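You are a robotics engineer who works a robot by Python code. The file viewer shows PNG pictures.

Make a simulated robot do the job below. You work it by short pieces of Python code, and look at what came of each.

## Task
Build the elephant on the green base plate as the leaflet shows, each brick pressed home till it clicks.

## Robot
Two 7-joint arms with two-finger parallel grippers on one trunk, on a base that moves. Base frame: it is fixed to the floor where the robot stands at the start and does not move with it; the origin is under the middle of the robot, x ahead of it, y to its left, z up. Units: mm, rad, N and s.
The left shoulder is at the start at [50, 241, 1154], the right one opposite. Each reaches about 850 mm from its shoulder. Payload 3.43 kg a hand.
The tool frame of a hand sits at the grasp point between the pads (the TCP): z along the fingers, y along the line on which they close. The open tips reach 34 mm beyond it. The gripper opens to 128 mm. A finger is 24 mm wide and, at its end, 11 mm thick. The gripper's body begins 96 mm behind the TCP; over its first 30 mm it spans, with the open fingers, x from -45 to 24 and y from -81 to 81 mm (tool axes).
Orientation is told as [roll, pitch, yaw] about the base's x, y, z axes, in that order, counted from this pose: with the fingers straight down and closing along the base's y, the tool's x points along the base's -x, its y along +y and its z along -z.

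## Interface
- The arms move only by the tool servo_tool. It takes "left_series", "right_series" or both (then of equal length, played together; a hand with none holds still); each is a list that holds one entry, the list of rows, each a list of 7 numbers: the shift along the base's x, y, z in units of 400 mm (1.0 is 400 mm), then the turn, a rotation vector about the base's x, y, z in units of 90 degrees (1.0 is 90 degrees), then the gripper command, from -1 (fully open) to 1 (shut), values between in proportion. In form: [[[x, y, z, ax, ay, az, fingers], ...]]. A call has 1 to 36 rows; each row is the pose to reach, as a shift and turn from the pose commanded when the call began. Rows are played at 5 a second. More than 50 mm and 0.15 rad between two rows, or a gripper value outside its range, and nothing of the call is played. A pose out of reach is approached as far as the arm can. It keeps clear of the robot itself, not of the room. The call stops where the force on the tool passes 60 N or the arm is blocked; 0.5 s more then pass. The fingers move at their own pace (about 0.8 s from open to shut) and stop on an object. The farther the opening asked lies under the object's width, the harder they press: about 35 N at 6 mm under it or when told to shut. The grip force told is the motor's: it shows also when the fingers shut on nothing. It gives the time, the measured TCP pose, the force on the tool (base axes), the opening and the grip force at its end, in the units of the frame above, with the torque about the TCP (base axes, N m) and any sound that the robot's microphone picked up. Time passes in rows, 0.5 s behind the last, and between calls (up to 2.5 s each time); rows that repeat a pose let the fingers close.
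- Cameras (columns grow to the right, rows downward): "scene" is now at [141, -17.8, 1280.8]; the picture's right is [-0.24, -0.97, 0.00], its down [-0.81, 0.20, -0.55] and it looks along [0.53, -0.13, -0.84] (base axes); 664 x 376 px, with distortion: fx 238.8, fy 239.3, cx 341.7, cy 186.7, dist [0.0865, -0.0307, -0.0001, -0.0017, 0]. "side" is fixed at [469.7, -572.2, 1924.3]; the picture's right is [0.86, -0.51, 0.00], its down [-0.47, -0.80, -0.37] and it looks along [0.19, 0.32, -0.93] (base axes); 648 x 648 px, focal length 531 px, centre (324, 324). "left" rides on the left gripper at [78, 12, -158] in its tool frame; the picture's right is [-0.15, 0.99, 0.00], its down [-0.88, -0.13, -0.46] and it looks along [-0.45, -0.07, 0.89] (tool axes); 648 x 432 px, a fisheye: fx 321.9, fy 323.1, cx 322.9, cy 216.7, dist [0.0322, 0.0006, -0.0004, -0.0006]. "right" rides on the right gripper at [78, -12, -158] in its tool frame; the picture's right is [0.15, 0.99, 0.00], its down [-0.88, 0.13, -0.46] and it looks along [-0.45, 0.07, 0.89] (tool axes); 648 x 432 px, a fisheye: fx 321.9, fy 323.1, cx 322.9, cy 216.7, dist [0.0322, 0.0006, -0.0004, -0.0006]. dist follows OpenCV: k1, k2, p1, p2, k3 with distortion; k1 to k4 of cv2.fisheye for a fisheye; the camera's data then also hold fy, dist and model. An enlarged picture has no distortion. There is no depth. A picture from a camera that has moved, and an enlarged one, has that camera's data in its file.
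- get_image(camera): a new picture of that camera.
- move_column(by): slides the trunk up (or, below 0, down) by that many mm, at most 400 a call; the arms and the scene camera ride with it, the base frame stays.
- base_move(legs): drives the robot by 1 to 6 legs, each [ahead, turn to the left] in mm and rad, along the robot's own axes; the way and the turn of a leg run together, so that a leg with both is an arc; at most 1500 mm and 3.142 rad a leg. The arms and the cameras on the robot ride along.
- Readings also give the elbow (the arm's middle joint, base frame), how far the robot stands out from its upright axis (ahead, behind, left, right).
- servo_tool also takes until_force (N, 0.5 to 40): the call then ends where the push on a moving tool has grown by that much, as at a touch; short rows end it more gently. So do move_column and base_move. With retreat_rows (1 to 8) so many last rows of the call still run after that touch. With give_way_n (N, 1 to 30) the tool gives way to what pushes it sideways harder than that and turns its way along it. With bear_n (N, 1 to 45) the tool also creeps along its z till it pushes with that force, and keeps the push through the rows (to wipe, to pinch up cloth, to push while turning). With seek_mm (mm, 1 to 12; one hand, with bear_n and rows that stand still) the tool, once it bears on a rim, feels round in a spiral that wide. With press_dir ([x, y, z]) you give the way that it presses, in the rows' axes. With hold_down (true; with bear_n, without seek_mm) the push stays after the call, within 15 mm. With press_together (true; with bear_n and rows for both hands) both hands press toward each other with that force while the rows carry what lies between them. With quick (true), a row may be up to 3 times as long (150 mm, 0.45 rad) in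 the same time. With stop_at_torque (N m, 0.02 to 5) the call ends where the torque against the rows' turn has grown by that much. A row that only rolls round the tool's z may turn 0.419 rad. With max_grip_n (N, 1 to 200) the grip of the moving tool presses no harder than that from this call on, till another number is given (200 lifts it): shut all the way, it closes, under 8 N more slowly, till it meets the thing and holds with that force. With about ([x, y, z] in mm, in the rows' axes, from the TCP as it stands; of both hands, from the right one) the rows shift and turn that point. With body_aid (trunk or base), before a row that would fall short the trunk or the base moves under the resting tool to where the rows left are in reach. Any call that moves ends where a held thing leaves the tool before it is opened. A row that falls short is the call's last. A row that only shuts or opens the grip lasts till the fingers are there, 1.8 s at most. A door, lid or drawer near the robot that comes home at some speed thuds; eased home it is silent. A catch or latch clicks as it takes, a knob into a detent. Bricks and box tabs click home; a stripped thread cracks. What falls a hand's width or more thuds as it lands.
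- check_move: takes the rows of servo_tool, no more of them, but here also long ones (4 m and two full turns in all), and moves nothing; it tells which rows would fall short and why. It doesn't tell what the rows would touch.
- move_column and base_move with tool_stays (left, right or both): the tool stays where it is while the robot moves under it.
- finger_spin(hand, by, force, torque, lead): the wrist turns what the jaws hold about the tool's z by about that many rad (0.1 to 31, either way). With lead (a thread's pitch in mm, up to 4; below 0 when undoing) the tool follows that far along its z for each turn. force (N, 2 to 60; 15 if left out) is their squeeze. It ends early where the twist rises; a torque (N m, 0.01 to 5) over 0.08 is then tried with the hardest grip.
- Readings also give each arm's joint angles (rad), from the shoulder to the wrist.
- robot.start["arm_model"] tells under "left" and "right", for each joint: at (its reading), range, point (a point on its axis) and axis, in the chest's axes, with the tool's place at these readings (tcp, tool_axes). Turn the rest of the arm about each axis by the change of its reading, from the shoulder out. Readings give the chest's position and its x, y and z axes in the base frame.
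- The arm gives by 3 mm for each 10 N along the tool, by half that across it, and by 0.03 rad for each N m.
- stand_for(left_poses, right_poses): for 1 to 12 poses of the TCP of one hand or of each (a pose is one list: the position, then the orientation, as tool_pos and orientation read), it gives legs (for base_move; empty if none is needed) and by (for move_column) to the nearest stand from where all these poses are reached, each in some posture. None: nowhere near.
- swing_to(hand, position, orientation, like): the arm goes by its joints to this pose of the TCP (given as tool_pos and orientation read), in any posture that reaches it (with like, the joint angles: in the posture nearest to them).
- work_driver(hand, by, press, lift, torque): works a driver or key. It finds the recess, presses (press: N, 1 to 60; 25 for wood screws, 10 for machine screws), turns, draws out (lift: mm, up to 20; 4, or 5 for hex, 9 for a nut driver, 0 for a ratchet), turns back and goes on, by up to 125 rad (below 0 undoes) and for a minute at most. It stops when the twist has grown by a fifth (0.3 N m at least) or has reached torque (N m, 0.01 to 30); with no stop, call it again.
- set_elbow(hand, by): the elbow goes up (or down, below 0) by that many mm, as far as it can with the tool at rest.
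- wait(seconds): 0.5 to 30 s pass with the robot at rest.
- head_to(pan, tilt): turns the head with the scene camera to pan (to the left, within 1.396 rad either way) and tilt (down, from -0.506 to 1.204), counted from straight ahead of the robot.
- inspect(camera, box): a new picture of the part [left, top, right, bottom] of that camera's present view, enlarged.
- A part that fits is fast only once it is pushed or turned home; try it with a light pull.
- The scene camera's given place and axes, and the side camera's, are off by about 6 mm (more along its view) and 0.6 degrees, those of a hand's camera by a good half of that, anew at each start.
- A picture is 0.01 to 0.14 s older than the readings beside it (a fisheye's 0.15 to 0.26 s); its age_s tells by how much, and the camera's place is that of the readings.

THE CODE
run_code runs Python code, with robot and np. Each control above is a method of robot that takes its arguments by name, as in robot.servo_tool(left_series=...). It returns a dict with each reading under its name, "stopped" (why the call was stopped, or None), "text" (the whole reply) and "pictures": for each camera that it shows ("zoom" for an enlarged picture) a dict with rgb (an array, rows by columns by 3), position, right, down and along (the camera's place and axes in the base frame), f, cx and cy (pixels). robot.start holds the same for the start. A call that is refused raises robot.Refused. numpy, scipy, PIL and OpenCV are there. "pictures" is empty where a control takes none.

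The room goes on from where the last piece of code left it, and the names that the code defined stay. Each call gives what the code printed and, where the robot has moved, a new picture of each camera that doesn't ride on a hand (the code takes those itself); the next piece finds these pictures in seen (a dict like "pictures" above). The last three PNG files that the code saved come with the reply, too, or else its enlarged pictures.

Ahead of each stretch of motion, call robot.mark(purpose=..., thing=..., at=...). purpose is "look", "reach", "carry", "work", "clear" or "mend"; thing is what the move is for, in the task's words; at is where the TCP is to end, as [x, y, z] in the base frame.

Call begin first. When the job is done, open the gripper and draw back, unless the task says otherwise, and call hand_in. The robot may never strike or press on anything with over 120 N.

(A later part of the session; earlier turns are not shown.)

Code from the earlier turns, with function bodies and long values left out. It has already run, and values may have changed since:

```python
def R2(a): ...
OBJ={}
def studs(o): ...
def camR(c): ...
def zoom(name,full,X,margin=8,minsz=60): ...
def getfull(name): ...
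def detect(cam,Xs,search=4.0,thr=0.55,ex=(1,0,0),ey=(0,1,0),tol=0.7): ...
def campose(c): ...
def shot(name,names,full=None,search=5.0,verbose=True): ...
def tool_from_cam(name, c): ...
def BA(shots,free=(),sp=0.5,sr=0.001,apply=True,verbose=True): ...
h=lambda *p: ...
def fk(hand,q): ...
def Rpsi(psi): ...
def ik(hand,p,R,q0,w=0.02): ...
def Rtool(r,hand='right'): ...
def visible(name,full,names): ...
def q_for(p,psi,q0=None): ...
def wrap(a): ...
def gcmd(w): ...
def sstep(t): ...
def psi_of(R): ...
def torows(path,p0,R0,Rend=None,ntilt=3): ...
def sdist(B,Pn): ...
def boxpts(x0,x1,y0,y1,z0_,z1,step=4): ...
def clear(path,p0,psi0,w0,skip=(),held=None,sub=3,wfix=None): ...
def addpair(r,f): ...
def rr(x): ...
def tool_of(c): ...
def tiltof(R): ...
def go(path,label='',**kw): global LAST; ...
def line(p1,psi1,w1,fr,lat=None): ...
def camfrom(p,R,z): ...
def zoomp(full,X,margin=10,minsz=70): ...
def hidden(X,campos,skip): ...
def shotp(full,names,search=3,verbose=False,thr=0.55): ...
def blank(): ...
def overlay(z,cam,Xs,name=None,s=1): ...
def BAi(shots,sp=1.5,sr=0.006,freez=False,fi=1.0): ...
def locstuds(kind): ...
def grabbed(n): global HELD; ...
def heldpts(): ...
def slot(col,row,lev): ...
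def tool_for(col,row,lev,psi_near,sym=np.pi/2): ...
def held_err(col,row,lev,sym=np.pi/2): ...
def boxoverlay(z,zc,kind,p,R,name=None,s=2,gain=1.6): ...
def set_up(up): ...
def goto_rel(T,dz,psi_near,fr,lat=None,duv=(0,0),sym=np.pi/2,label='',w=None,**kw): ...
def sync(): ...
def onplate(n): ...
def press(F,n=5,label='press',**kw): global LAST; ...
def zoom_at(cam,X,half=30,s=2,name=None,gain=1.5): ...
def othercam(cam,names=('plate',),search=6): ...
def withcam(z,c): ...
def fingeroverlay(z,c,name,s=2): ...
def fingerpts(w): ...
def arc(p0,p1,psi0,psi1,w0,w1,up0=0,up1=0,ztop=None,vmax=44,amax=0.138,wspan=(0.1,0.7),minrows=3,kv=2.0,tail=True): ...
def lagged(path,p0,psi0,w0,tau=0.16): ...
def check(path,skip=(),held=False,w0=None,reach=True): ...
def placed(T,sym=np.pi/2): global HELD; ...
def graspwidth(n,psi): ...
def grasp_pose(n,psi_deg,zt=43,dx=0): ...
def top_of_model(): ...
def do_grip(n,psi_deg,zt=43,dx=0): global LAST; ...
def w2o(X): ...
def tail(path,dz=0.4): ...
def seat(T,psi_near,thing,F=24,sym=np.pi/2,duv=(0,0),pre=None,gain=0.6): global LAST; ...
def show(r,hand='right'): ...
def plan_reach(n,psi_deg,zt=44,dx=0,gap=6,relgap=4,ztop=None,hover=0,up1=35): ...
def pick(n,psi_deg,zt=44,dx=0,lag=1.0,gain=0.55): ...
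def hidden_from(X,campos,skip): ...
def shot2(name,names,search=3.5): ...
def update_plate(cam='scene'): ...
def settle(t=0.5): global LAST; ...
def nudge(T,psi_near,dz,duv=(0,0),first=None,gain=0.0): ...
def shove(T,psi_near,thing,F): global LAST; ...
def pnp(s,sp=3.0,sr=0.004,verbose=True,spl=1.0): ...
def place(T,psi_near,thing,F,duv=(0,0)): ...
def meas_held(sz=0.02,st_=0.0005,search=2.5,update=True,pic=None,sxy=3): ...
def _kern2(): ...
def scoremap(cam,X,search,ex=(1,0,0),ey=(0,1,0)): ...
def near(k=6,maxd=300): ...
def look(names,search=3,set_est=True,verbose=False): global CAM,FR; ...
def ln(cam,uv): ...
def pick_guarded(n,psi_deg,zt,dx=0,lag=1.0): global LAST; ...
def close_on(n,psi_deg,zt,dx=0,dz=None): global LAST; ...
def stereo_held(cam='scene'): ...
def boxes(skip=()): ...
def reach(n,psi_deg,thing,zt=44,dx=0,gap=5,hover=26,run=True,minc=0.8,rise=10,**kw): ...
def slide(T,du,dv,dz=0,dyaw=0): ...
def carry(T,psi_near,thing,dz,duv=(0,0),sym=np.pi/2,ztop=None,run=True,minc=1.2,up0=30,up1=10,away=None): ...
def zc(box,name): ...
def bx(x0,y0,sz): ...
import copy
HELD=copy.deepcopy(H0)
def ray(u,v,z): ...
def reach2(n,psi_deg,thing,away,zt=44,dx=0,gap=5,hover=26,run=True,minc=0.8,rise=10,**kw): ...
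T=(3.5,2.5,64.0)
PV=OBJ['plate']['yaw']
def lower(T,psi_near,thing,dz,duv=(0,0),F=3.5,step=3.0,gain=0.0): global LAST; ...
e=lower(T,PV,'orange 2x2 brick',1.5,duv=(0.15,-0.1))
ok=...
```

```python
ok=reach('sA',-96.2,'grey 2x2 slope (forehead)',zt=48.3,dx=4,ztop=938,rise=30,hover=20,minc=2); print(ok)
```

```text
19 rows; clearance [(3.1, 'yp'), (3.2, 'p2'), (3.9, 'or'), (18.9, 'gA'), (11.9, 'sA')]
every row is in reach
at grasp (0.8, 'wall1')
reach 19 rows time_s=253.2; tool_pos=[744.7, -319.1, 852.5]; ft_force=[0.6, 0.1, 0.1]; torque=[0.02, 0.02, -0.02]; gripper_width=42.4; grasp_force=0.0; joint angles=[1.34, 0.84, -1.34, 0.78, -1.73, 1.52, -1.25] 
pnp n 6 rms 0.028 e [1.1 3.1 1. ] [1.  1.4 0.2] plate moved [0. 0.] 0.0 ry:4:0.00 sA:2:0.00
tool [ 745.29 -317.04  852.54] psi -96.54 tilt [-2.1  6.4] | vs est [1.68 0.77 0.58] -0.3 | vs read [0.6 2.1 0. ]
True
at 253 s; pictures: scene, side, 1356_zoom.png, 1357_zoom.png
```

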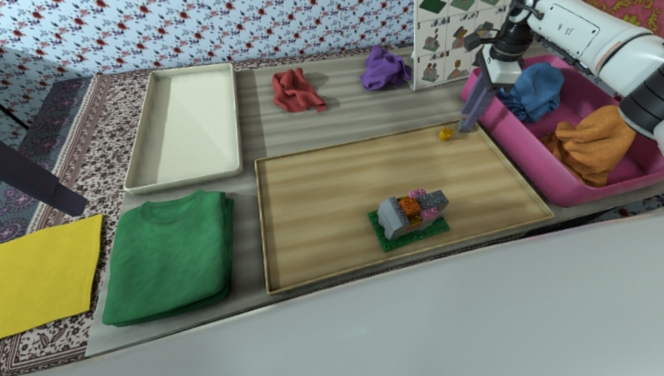

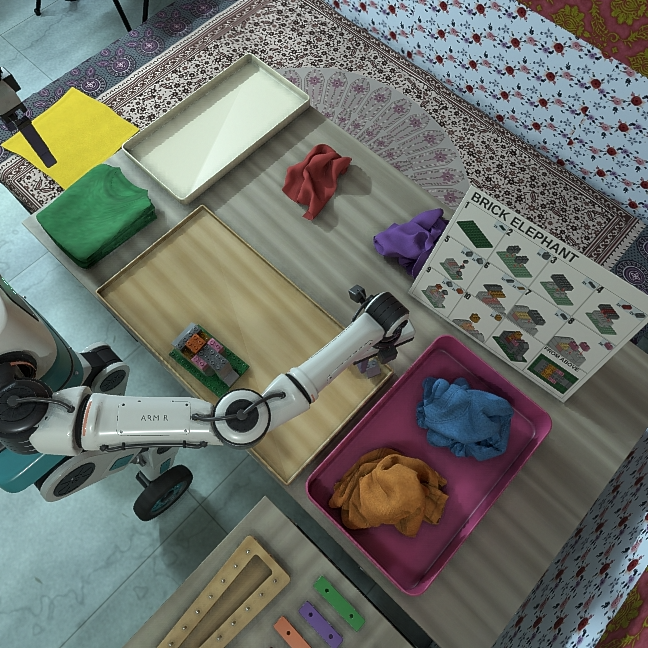

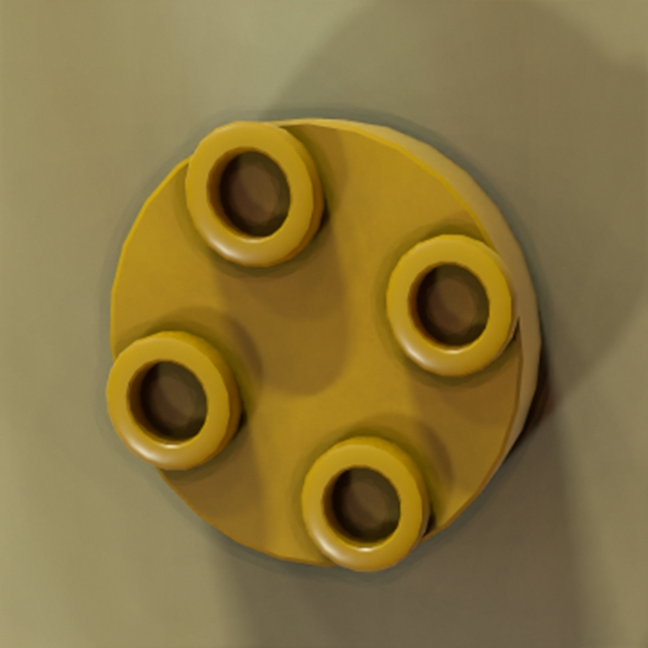

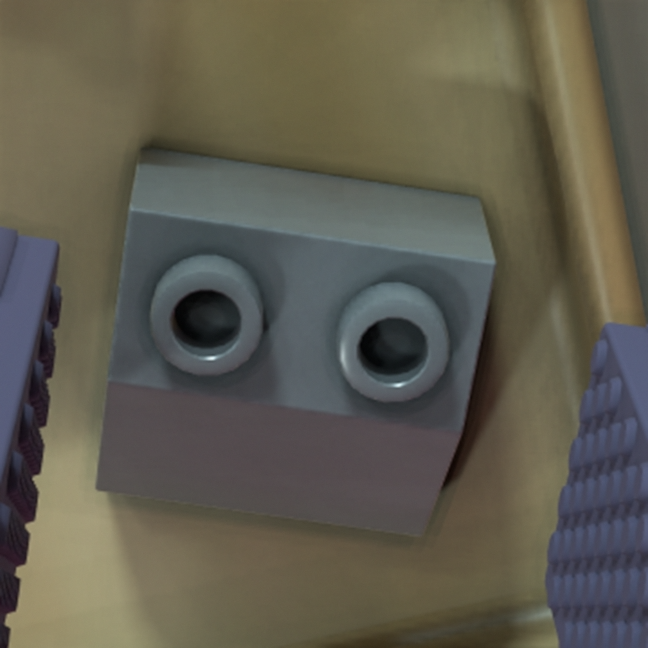

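```python
r=pick_guarded('sA',-96.2,48.3,4,lag=0.6); print(r['stopped'])
```

```text
down 9 rows time_s=255.2; tool_pos=[742.5, -320.0, 833.4]; ft_force=[-0.3, 0.1, 0.9]; torque=[-0.02, 0.02, -0.04]; gripper_width=42.4; grasp_force=0.1; joint angles=[1.31, 0.83, -1.34, 0.78, -1.72, 1.48, -1.26] 
pnp n 6 rms 0.025 e [0.6 2.4 1.3] [-0.4 -0.   0.7] plate moved [0. 0.] 0.0 ry:4:0.00 sA:2:0.01
tool [ 743.02 -317.46  833.38] psi -96.0 tilt [-2.4  3.1] | vs est [-0.59  0.35  1.42] 0.24 | vs read [ 0.5  2.5 -0. ]
tips over floor 13.42 force [-0.3, 0.1, 0.9]
None
at 255 s; pictures: scene, side, 1361_zoom.png, 1362_zoom.png
```

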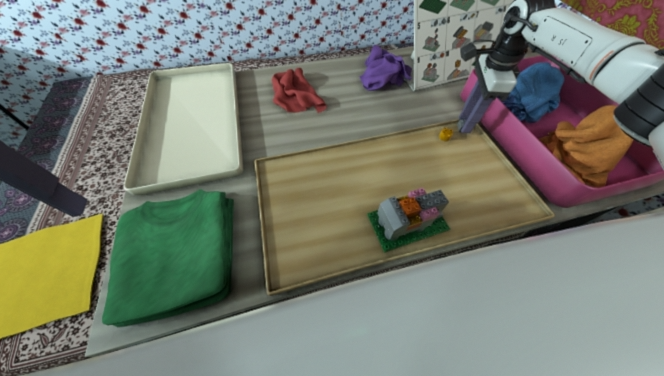

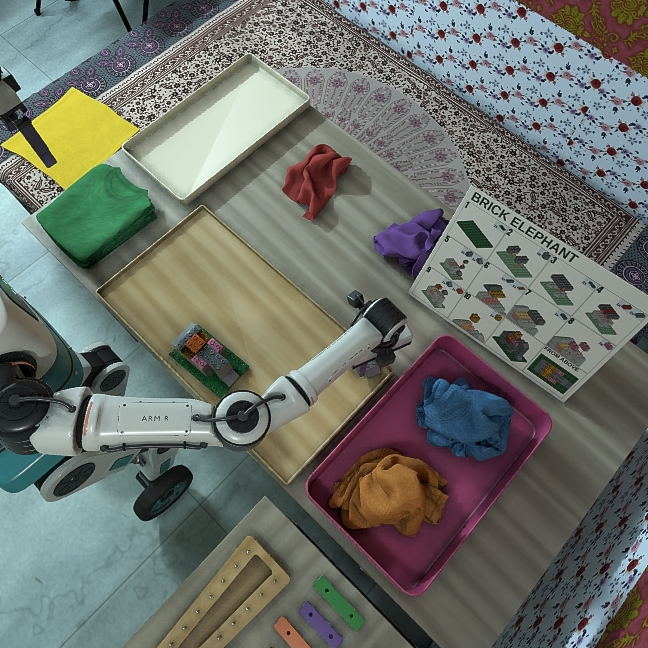

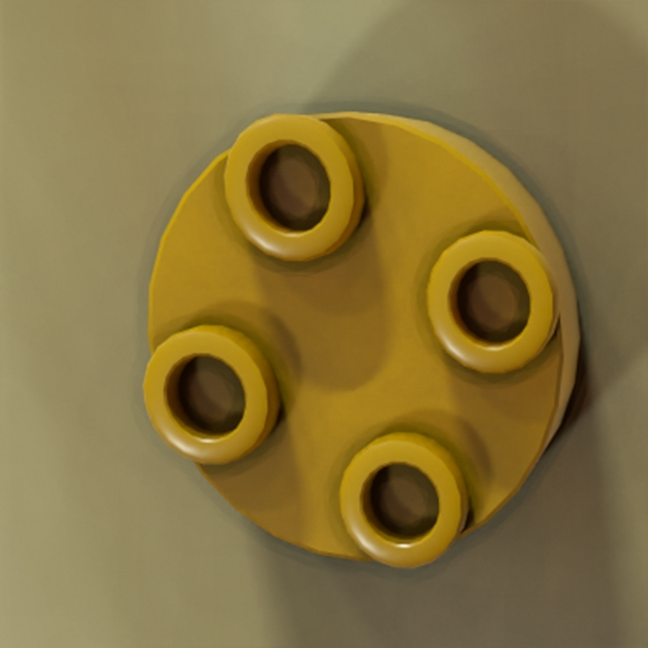

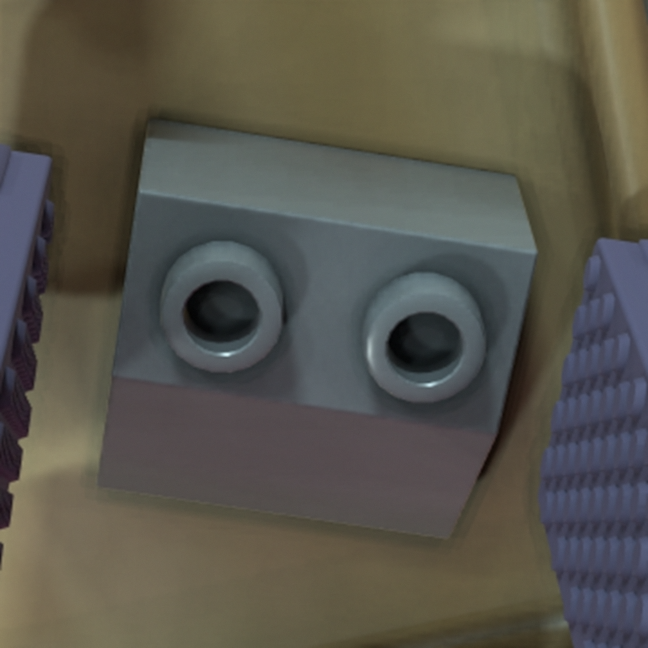

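```python
ok=close_on('sA',-96.2,48.3,4,dz=-1.1); print(ok)
update_plate()
T=(7.5,2.5,76.8); PU=OBJ['plate']['yaw']-np.pi/2; PV=OBJ['plate']['yaw']
pS,RS,yb=tool_for(*T,PV); print('psi',np.degrees(psi_of(RS)))
Xs=(locstuds('s2')@HELD['R'].T+HELD['p'])@RS.T+pS
print('studs at col,row',((Xs[:,:2]-[OBJ['plate']['x'],OBJ['plate']['y']])@R2(OBJ['plate']['yaw'])/16+[4.5,2.5]).round(2))
carry(T,PV,'slope',8.5,ztop=950,run=False,up0=40,up1=12)
```

```text
closing correction [ 0.59 -0.35 -1.1 ]
close 3 rows time_s=256.1; tool_pos=[743.2, -319.7, 832.3]; ft_force=[0.6, 0.6, 0.7]; torque=[0.01, 0.05, 0.04]; gripper_width=30.5; grasp_force=34.9; joint angles=[1.31, 0.83, -1.34, 0.77, -1.72, 1.48, -1.26] 
pnp n 4 rms 0.013 e [0.6 3.5 0.7] [ 0.7 -0.1  0.2] plate moved [0. 0.] 0.0 ry:4:0.00
tool [ 743.71 -317.47  831.98] psi -96.03 tilt [-1.4  4.3] | vs est [ 0.11  0.34 -0.3 ] 0.21 | vs read [ 0.5  2.2 -0.3]
held 2 / 2 score 0.77 rms 0.08 change [ 0.62 -0.1   0.  ] [-0.  -0.  -3.6] p [-3.64  0.02 48.33] yaw 90.01 up [-1.9 -4.2]
True
scene pnp n 42 rms 0.061 e [-0.5  0.  -0.3] [-0.7 -0.8 -0.7] plate moved [0.25 0.5 ] 0.02 plate:17:0.02 gA:8:0.02 yp:2:0.21 or:4:0.04 p1:2:0.05 p2:2:0.12 s4:4:0.00 ry:3:0.00
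psi -69.59112566846503
studs at col,row [[7. 2.]
 [7. 3.]]
19 rows; clearance [(1.4, 'wall1'), (4.1, 'gA')]
every row is in reach
NOT RUN 1.4
at 256 s; pictures: scene, side, 1374_zoom.png, 1375_zoom.png, 1376_zoom.png
```

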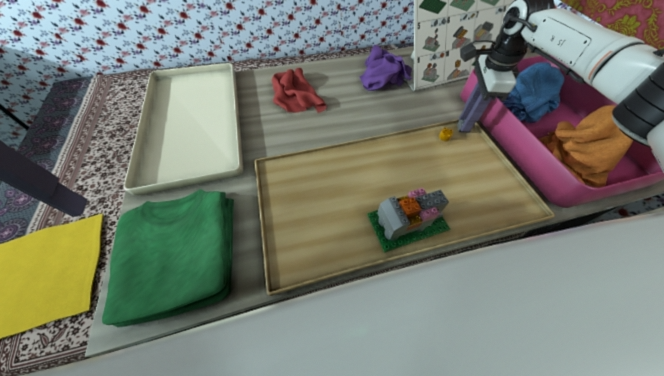

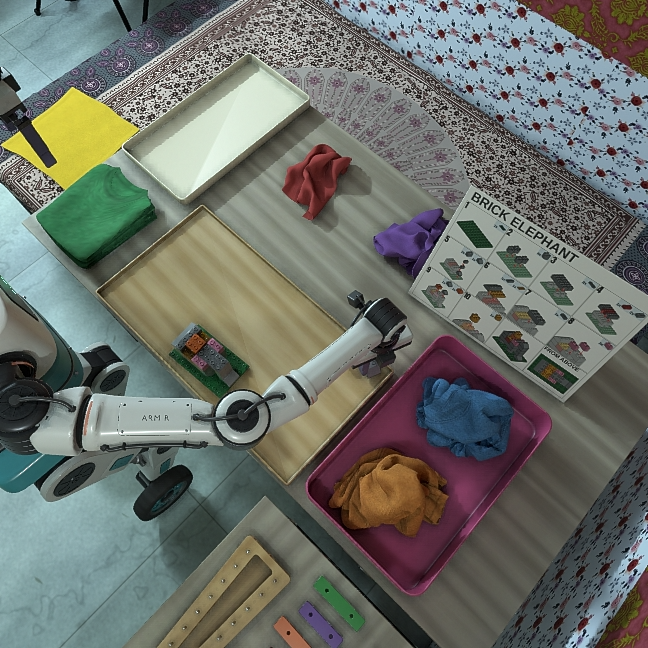

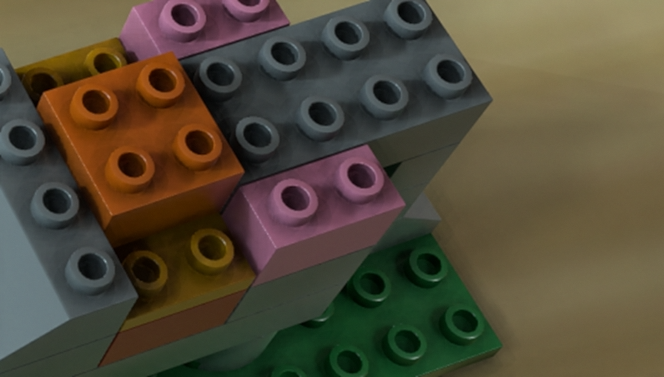

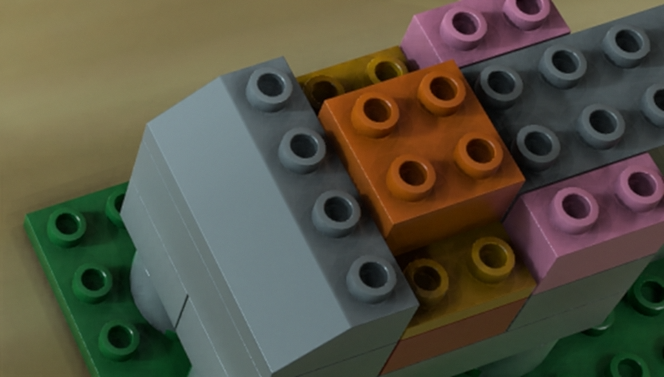

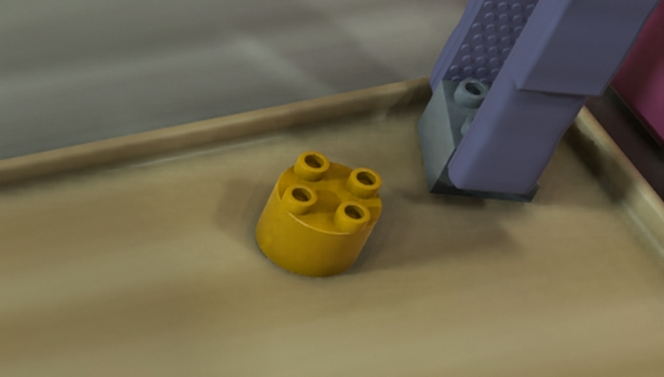

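```python
HELD['p'][2]=48.6
meas_held()
ok=carry(T,PV,'grey 2x2 slope (forehead)',8.5,ztop=950,up0=40,up1=12,minc=1.0); print(ok)
```

```text
held 2 / 2 score 0.76 rms 0.075 change [-0.11  0.02  0.  ] [-0.  -0.  -0.1] p [-3.74  0.04 48.6 ] yaw 90.0 up [-1.9 -4.2]
19 rows; clearance [(1.4, 'wall1'), (4.1, 'gA')]
every row is in reach
carry 19 rows time_s=260.0; tool_pos=[453.7, -164.2, 922.6]; ft_force=[0.4, -0.2, -0.4]; torque=[-0.02, 0.01, 0.02]; gripper_width=30.5; grasp_force=35.1; joint angles=[1.34, 1.23, -1.31, 2.34, -1.59, 1.66, -0.56] 
pnp n 24 rms 0.082 e [-0.8  1.9  2.8] [ 1.9 -2.7 -1. ] plate moved [ 0. -0.] 0.0 or:4:0.07 yp:4:0.12 s4:4:0.05 plate:4:0.03 p2:2:0.02 p1:2:0.06 gA:4:0.06
tool [ 453.77 -161.73  924.88] psi -69.91 tilt [ 3.4 -1.6] | vs est [-0.9  -0.88  0.93] -0.31 | vs read [0.1 2.5 2.3]
held 2 / 2 score 0.77 rms 0.086 change [0.04 0.14 0.  ] [-0.  -0.   0.1] p [-3.7   0.18 48.6 ] yaw 90.01 up [-1.9 -4.2]
brick vs seat: u 0.25 v -0.69 z 9.41 yaw -0.32 deg, lean(u,v) [ 4.5 -6.9] mrad
True
at 260 s; pictures: scene, side, 1388_zoom.png, 1389_zoom.png, 1390_zoom.png
```

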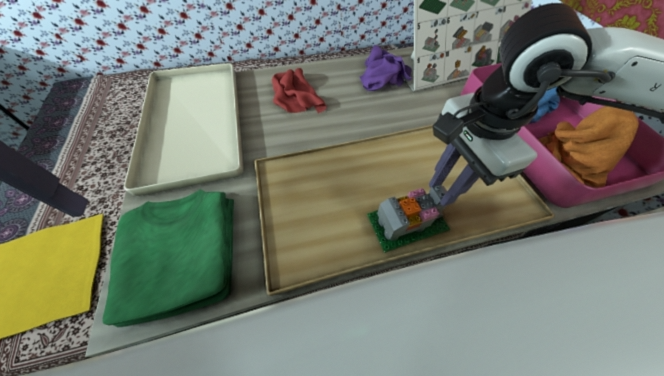

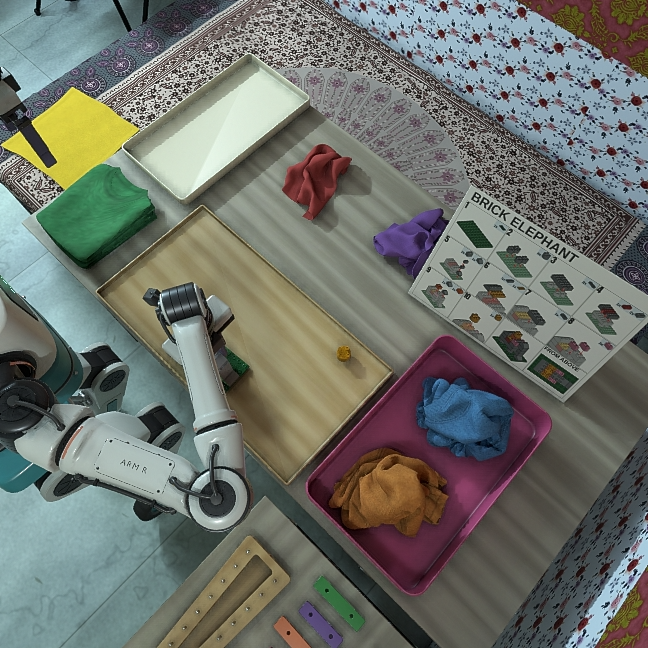

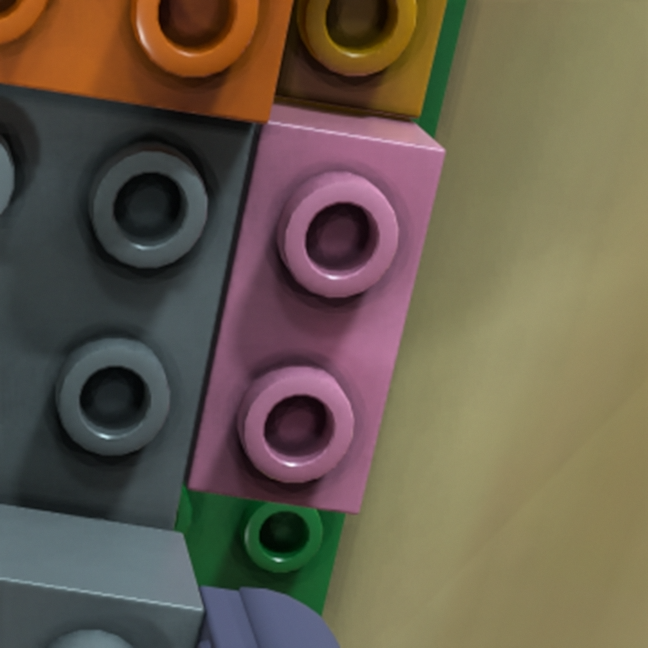

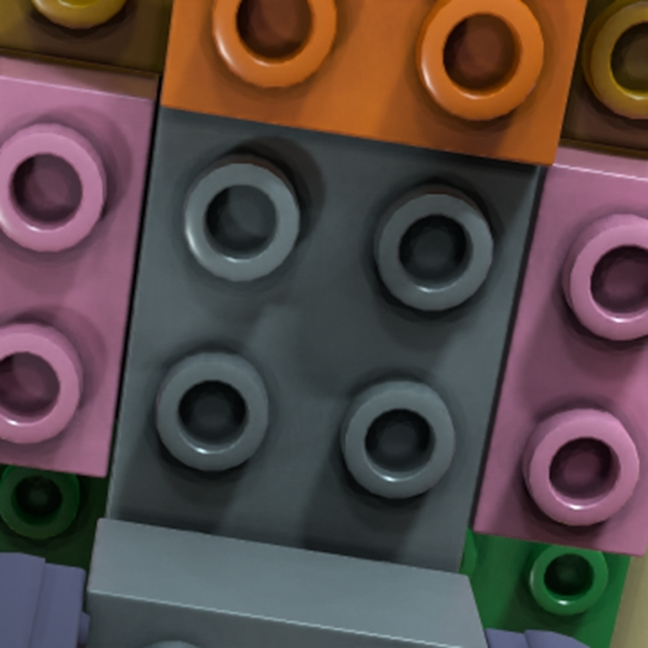

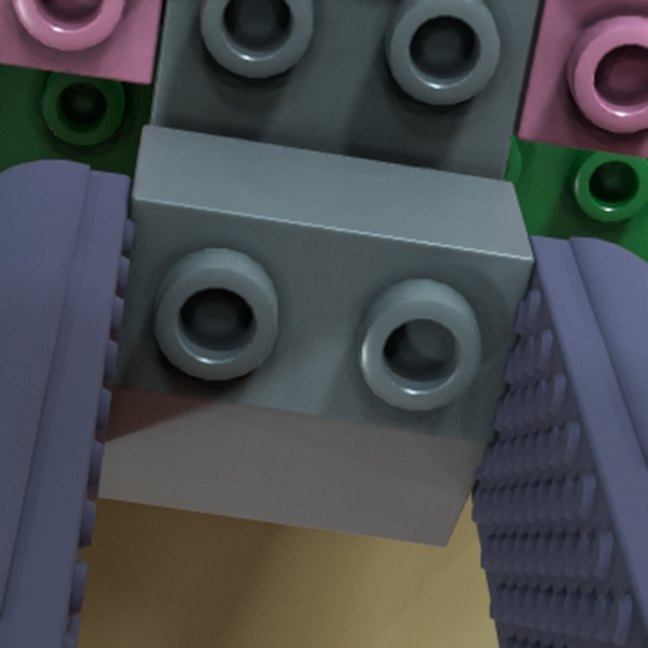

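```python
ok=place(T,PV,'grey 2x2 slope (forehead)',24,duv=(0,0)); print(ok)
```

```text
nudge 6 rows time_s=261.4; tool_pos=[454.9, -164.5, 917.1]; ft_force=[0.2, 0.1, 7.3]; torque=[-0.07, 0.01, 0.03]; gripper_width=30.5; grasp_force=35.1; joint angles=[1.33, 1.23, -1.31, 2.33, -1.61, 1.65, -0.57] 
pnp n 22 rms 0.068 e [-1.2  1.3  1.8] [ 1.7 -1.  -3.9] plate moved [ 0. -0.] 0.0 or:4:0.04 yp:4:0.09 s4:4:0.04 plate:2:0.02 p2:2:0.02 p1:2:0.05 gA:4:0.07
tool [ 454.19 -161.1   918.82] psi -69.47 tilt [ 2.2 -4.4] | vs est [-0.12  0.16  1.55] 0.12 | vs read [-0.7  3.4  1.7]
held 2 / 2 score 0.78 rms 0.078 change [-0.02  0.    0.  ] [-0.  -0.  -0.1] p [-3.72  0.18 48.6 ] yaw 90.0 up [-1.9 -4.2]
brick vs seat: u -0.07 v 0.06 z 3.36 yaw 0.13 deg, lean(u,v) [ 2.4 -9.2] mrad
time_s=263.4; tool_pos=[455.6, -164.1, 915.0]; ft_force=[0.9, 0.5, 3.0]; torque=[0.01, -0.07, -0.03]; gripper_width=30.5; grasp_force=35.4; joint angles=[1.32, 1.22, -1.31, 2.33, -1.62, 1.65, -0.57] | STOP: stopped in row 7 (right hand): the force on the tool changed by as much as 
  extra {'heard': 'click'}
pnp n 21 rms 0.069 e [-1.3  4.2 -0.7] [-0.5 -2.6 -3.7] plate moved [ 0. -0.] 0.0 or:4:0.04 yp:4:0.10 s4:4:0.03 plate:1:0.03 p2:2:0.03 p1:2:0.06 gA:4:0.05
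tool [ 454.24 -160.87  915.38] psi -69.59 tilt [-1.5 -4.7] | vs est [ 0.06  0.23 -1.34] -0.12 | vs read [-1.4  3.2  0.4]
held 2 / 2 score 0.77 rms 0.059 change [-0.08  0.05  0.  ] [-0.  -0.  -0.4] p [-3.79  0.23 48.6 ] yaw 89.98 up [-1.9 -4.3]
brick vs seat: u -0.02 v 0.19 z -0.06 yaw 0.03 deg, lean(u,v) [-1.2 -8.1] mrad
HEARD click OK
True
at 263 s; pictures: scene, side, 1409_zoom.png, 1410_zoom.png, 1411_zoom.png
```

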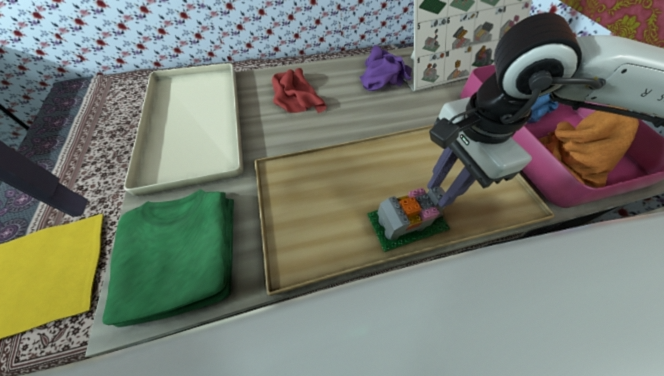

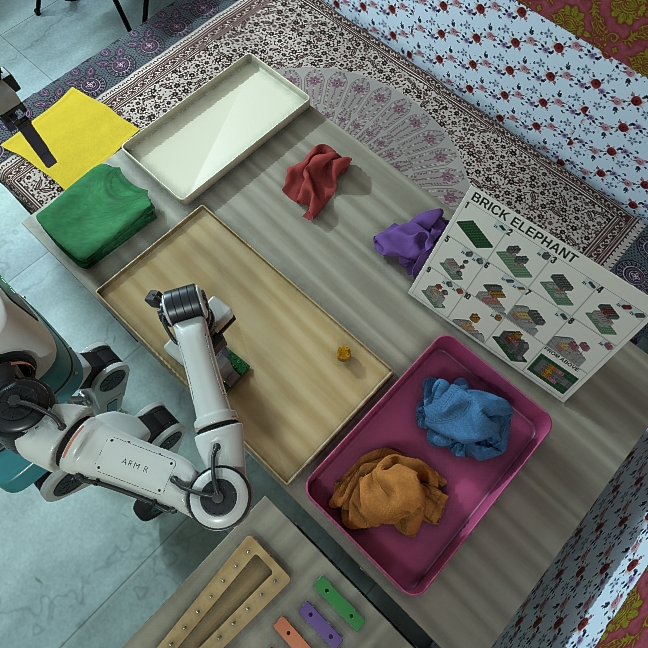

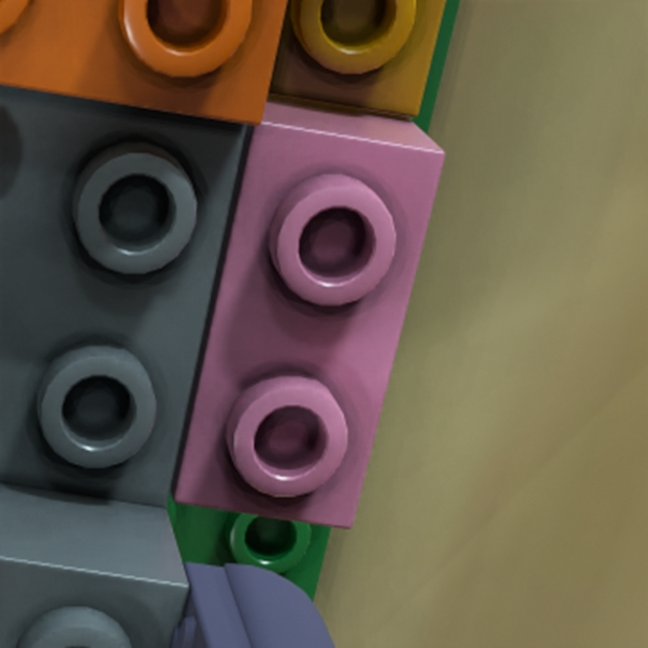

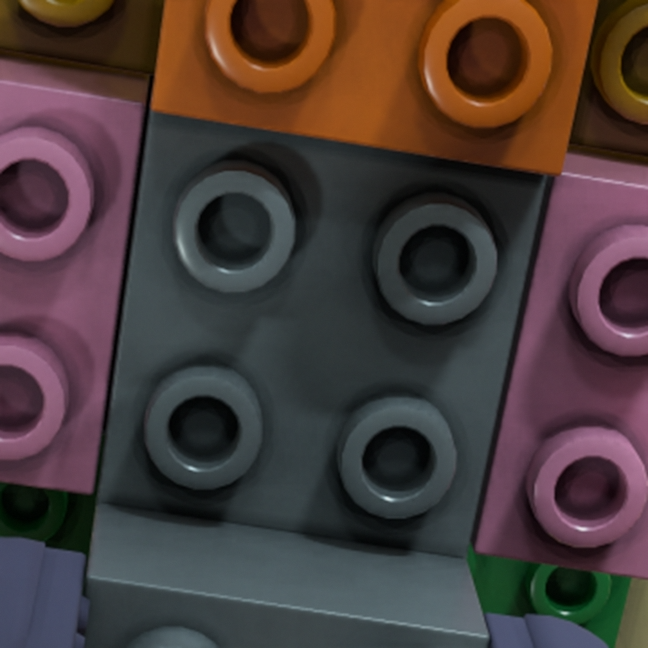

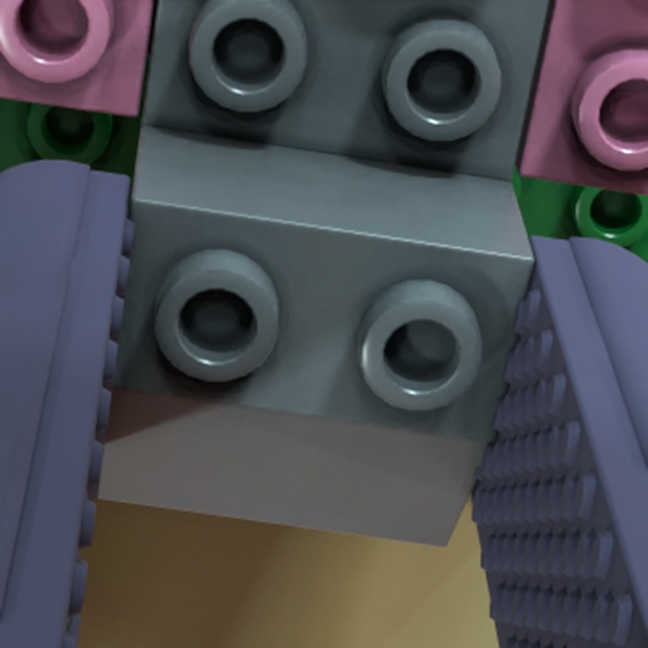

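```python
placed(T)
for ps in (-115.6,-25.6):
    reach('ry',ps,'yellow round brick',zt=44,run=False,ztop=945,rise=20,hover=26)
```

```text
15 rows; clearance [(3.8, 'sA'), (13.1, 'ry')]
every row is in reach
at grasp (11.9, 'wall1')
NOT RUN
15 rows; clearance [(3.8, 'sA'), (13.1, 'ry')]
every row is in reach
at grasp (13.5, 'wall1')
NOT RUN
at 263 s; pictures: scene, side
```

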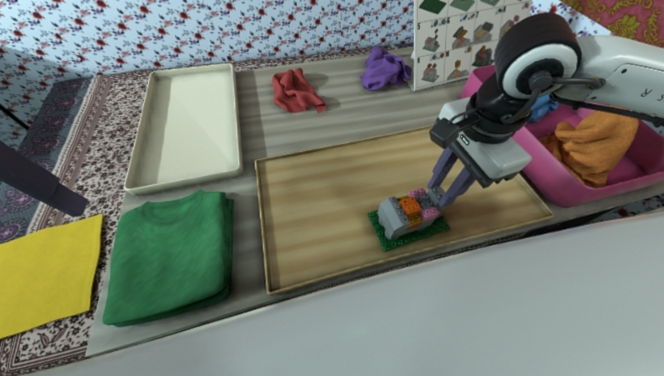

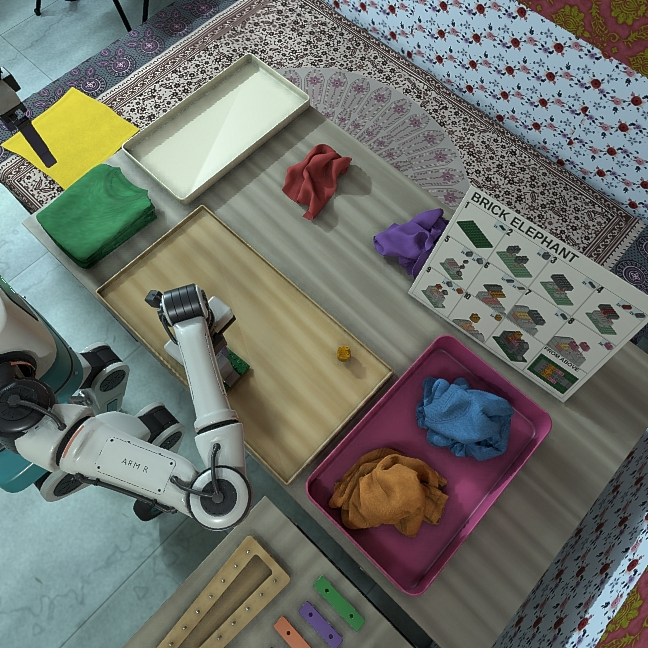

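```python
ok=reach('ry',-115.6,'yellow round brick',zt=44,ztop=945,rise=20,hover=26,minc=2); print(ok)
```

```text
15 rows; clearance [(3.8, 'sA'), (13.1, 'ry')]
every row is in reach
at grasp (11.9, 'wall1')
reach 15 rows time_s=266.6; tool_pos=[707.0, -265.6, 853.7]; ft_force=[-0.1, 0.3, -0.2]; torque=[-0.01, -0.01, 0.03]; gripper_width=41.4; grasp_force=0.1; joint angles=[1.3, 0.92, -1.33, 1.14, -1.72, 1.53, -0.65] 
pnp n 4 rms 0.04 e [0.9 2.7 2.3] [ 0.3 -1.4 -1.5] plate moved [0. 0.] 0.0 ry:4:0.01
tool [ 708.67 -261.1   854.59] psi -115.52 tilt [2.2 2.8] | vs est [ 1.29 -0.87  0.93] 0.1 | vs read [1.7 4.5 0.9]
True
at 267 s; pictures: scene, side, 1419_zoom.png
```

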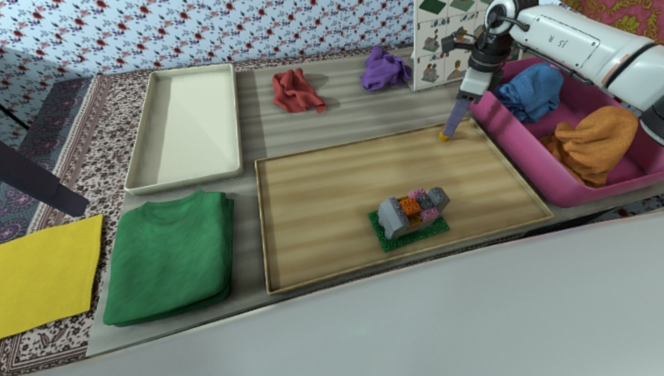

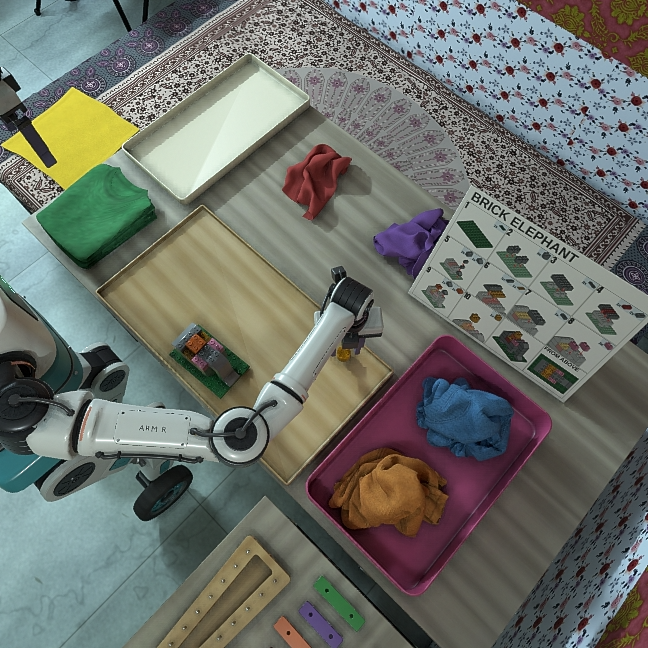

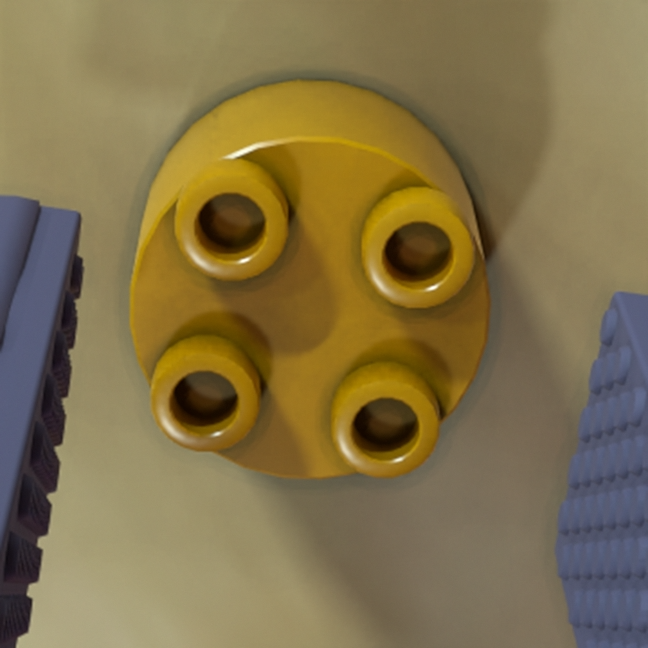

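```python
try:
    ok=pick('ry',-115.6,44,0); print(ok)
    H0=copy.deepcopy(HELD); meas_held(sz=1.5); print(HELD['p'])
    update_plate()
    T=(3.5,2.5,83.2); PU=OBJ['plate']['yaw']-np.pi/2; PV=OBJ['plate']['yaw']
    carry(T,PV,'round',8.5,ztop=958,run=False,up0=40,up1=12)
except Exception as ex:
    import traceback; traceback.print_exc()
```

```text
pick move [ -1.29   0.87 -26.93] -0.1
pick 7 rows time_s=268.6; tool_pos=[706.6, -261.6, 828.1]; ft_force=[0.9, 0.5, -0.3]; torque=[0.01, 0.0, -0.03]; gripper_width=30.1; grasp_force=33.9; joint angles=[1.25, 0.91, -1.34, 1.13, -1.73, 1.48, -0.65] 
too few studs; using the readings
tool [ 708.05 -259.24  828.55] psi -115.52 tilt [2.5 3.1] | vs est [0.67 0.99 0.89] 0.1 | vs read [1.5 2.4 0.5]
held 4 / 4 score 0.64 rms 0.081 change [-0.08  0.17 -0.  ] [ 0.  -0.  -1.2] p [-1.3   0.16 44.89] yaw 90.03 up [ 0.9 -3.8]
True
held 4 / 4 score 0.64 rms 0.077 change [ 0.15 -0.03 -0.33] [ 0.  -0.   0.1] p [-1.15  0.13 44.56] yaw 90.03 up [ 1.  -3.8]
[-1.15448203  0.12594815 44.56420543]
plate not updated
19 rows; clearance [(14.8, 'wall1'), (24.4, 'sA'), (4.1, 'or')]
every row is in reach
NOT RUN 4.1
at 269 s; pictures: scene, side, 1431_zoom.png, 1432_zoom.png, 1433_zoom.png
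```

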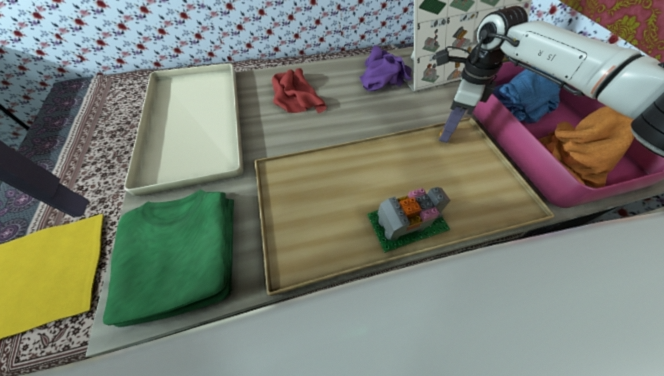

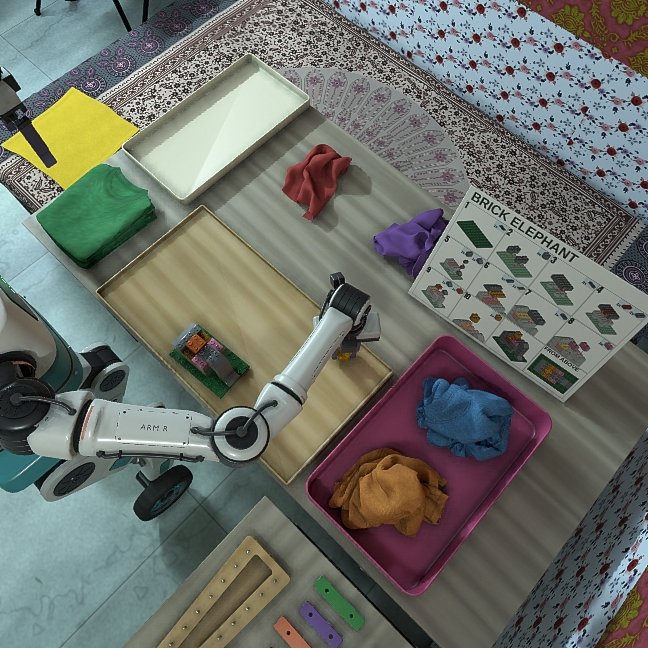

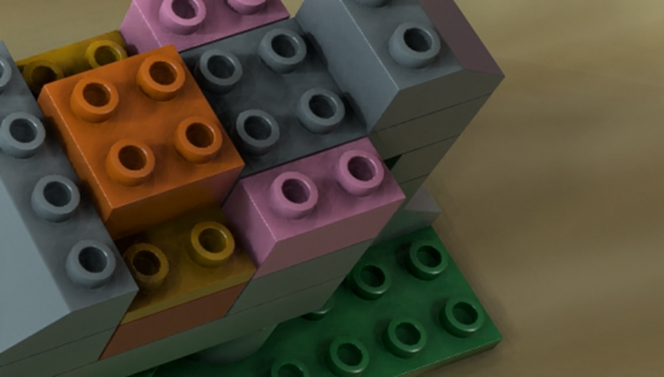

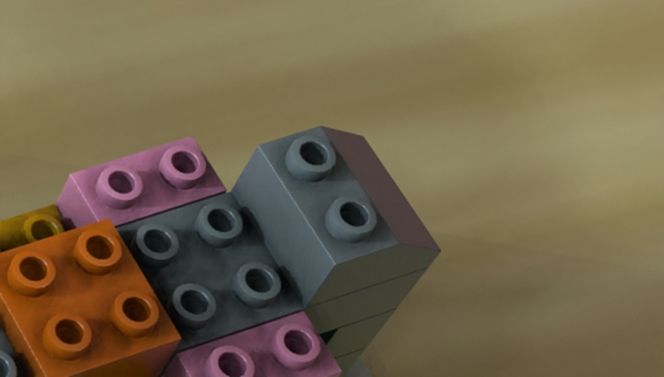

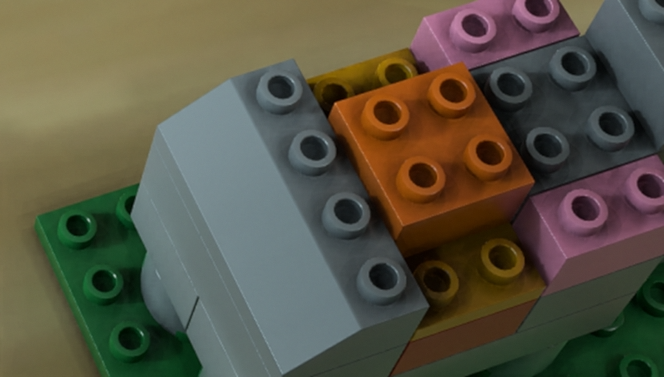

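```python
ok=carry(T,PV,'yellow round brick',8.5,ztop=958,up0=40,up1=12); print(ok)
```

```text
19 rows; clearance [(14.8, 'wall1'), (24.4, 'sA'), (4.1, 'or')]
every row is in reach
carry 19 rows time_s=272.9; tool_pos=[430.0, -107.5, 925.4]; ft_force=[-0.4, -0.2, 0.3]; torque=[0.01, -0.01, -0.01]; gripper_width=29.9; grasp_force=33.6; joint angles=[1.33, 1.01, -1.3, 2.36, -1.61, 1.71, -0.32] 
pnp n 16 rms 0.085 e [-0.4  3.5  0.3] [ 1.3 -1.3 -1.2] plate moved [ 0. -0.] 0.0 s4:4:0.03 yp:2:0.27 plate:6:0.01 gA:2:0.08 sA:2:0.05
tool [ 430.75 -104.15  924.57] psi -69.99 tilt [3.5 3.1] | vs est [-2.44 -0.69 -1.76] -0.43 | vs read [ 0.7  3.4 -0.8]
held 4 / 4 score 0.76 rms 0.097 change [ 0.11  0.09 -0.  ] [ 0.  -0.   7.9] p [-1.04  0.22 44.56] yaw 90.49 up [ 1.  -3.8]
brick vs seat: u -0.47 v -2.35 z 6.74 yaw -0.88 deg, lean(u,v) [ 3.3 -2.1] mrad
True
at 273 s; pictures: scene, side, 1442_zoom.png, 1443_zoom.png, 1444_zoom.png
```

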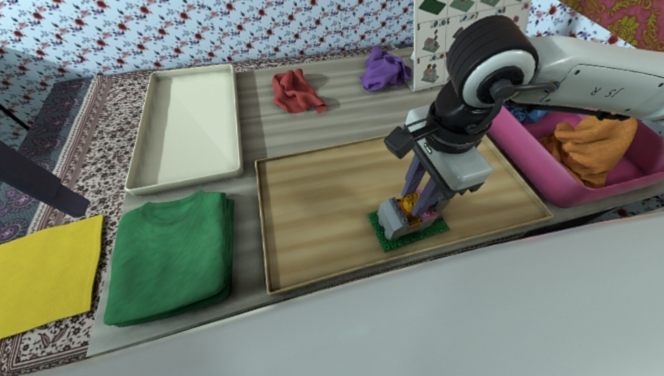

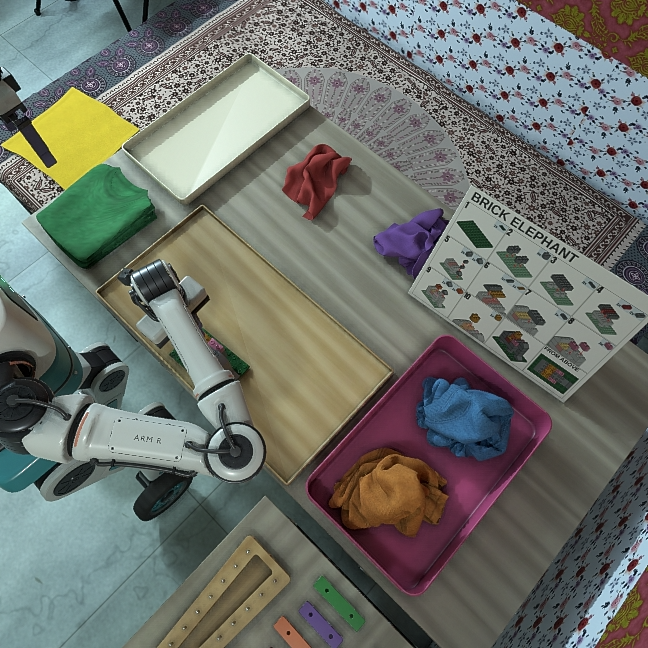

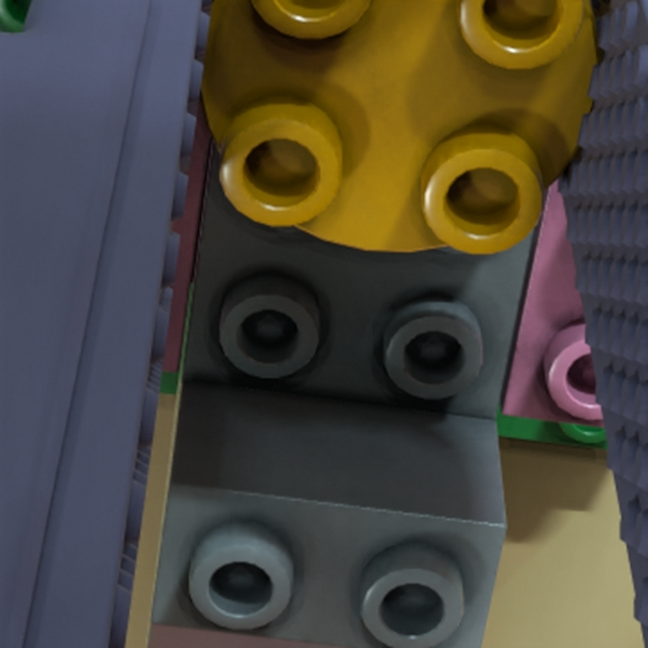

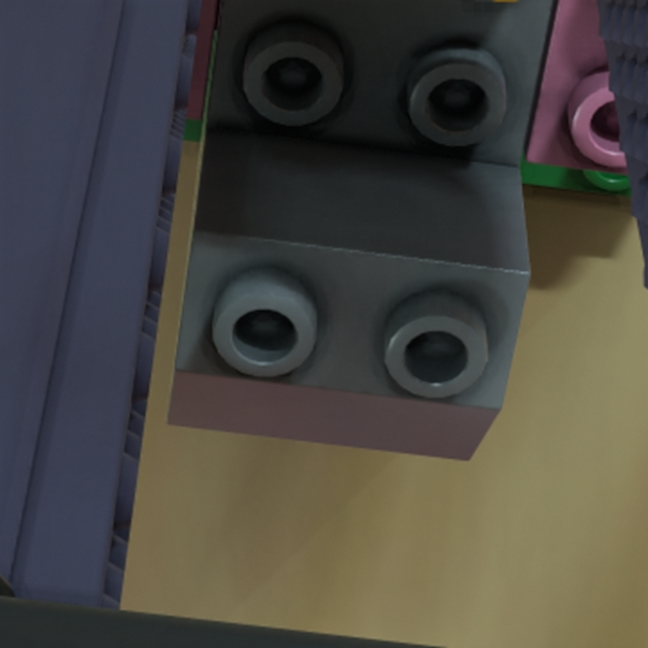

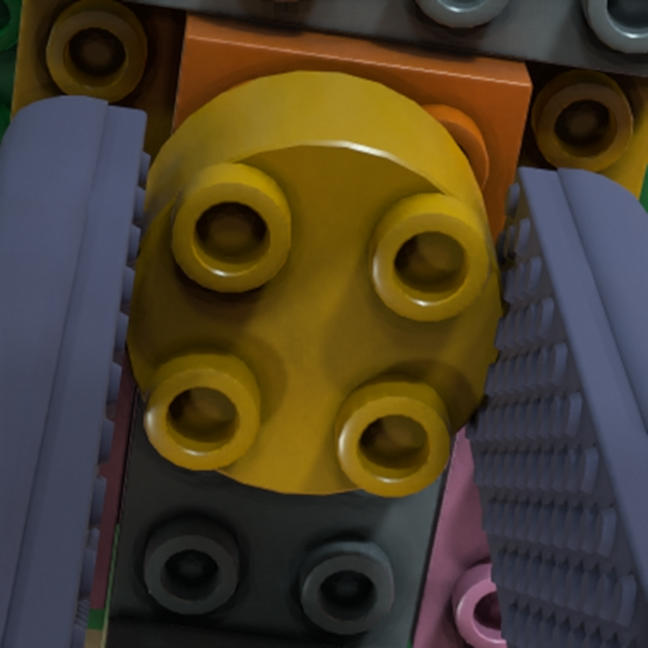

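```python
ok=place(T,PV,'yellow round brick',24,duv=(0,0)); print(ok)
```

```text
nudge 6 rows time_s=274.1; tool_pos=[432.7, -105.2, 920.5]; ft_force=[-0.1, -0.8, 0.3]; torque=[0.0, -0.02, -0.02]; gripper_width=29.9; grasp_force=33.6; joint angles=[1.32, 1.0, -1.31, 2.35, -1.62, 1.7, -0.35] 
pnp n 14 rms 0.044 e [-0.3  2.3 -0. ] [ 1.9 -0.9 -4.9] plate moved [ 0. -0.] 0.0 s4:4:0.01 plate:6:0.01 gA:2:0.09 sA:2:0.03
tool [ 433.17 -104.04  920.69] psi -69.34 tilt [3.7 2.4] | vs est [ 0.07 -0.26  1.06] -0.23 | vs read [0.5 1.2 0.2]
held 4 / 4 score 0.71 rms 0.111 change [ 0.12  0.02 -0.  ] [ 0.  -0.  -1.2] p [-0.92  0.24 44.56] yaw 90.42 up [ 1.1 -3.8]
brick vs seat: u 0.15 v 0.02 z 2.86 yaw -0.17 deg, lean(u,v) [ 3.3 -2.8] mrad
time_s=276.1; tool_pos=[433.8, -105.5, 916.5]; ft_force=[1.4, -0.5, 2.3]; torque=[0.03, -0.05, 0.01]; gripper_width=29.9; grasp_force=33.3; joint angles=[1.31, 1.0, -1.31, 2.35, -1.64, 1.7, -0.35] | STOP: stopped in row 7 (right hand): the force on the tool changed by as much as 
  extra {'heard': 'click'}
pnp n 14 rms 0.04 e [-1.2  2.2  0.3] [ 0.8 -1.5 -7. ] plate moved [ 0. -0.] 0.0 s4:4:0.01 plate:6:0.01 gA:2:0.07 sA:2:0.03
tool [ 433.21 -104.11  916.97] psi -69.33 tilt [3.6 0.8] | vs est [ 0.04 -0.08  0.28] 0.02 | vs read [-0.6  1.4  0.5]
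held 4 / 4 score 0.74 rms 0.101 change [-0.12  0.02 -0.  ] [ 0.  -0.   0.5] p [-1.04  0.25 44.56] yaw 90.45 up [ 1.1 -3.8]
brick vs seat: u 0.39 v 0.12 z -0.86 yaw -0.18 deg, lean(u,v) [ 2.5 -4.3] mrad
HEARD click OK
True
at 276 s; pictures: scene, side, 1457_zoom.png, 1458_zoom.png, 1459_zoom.png
```

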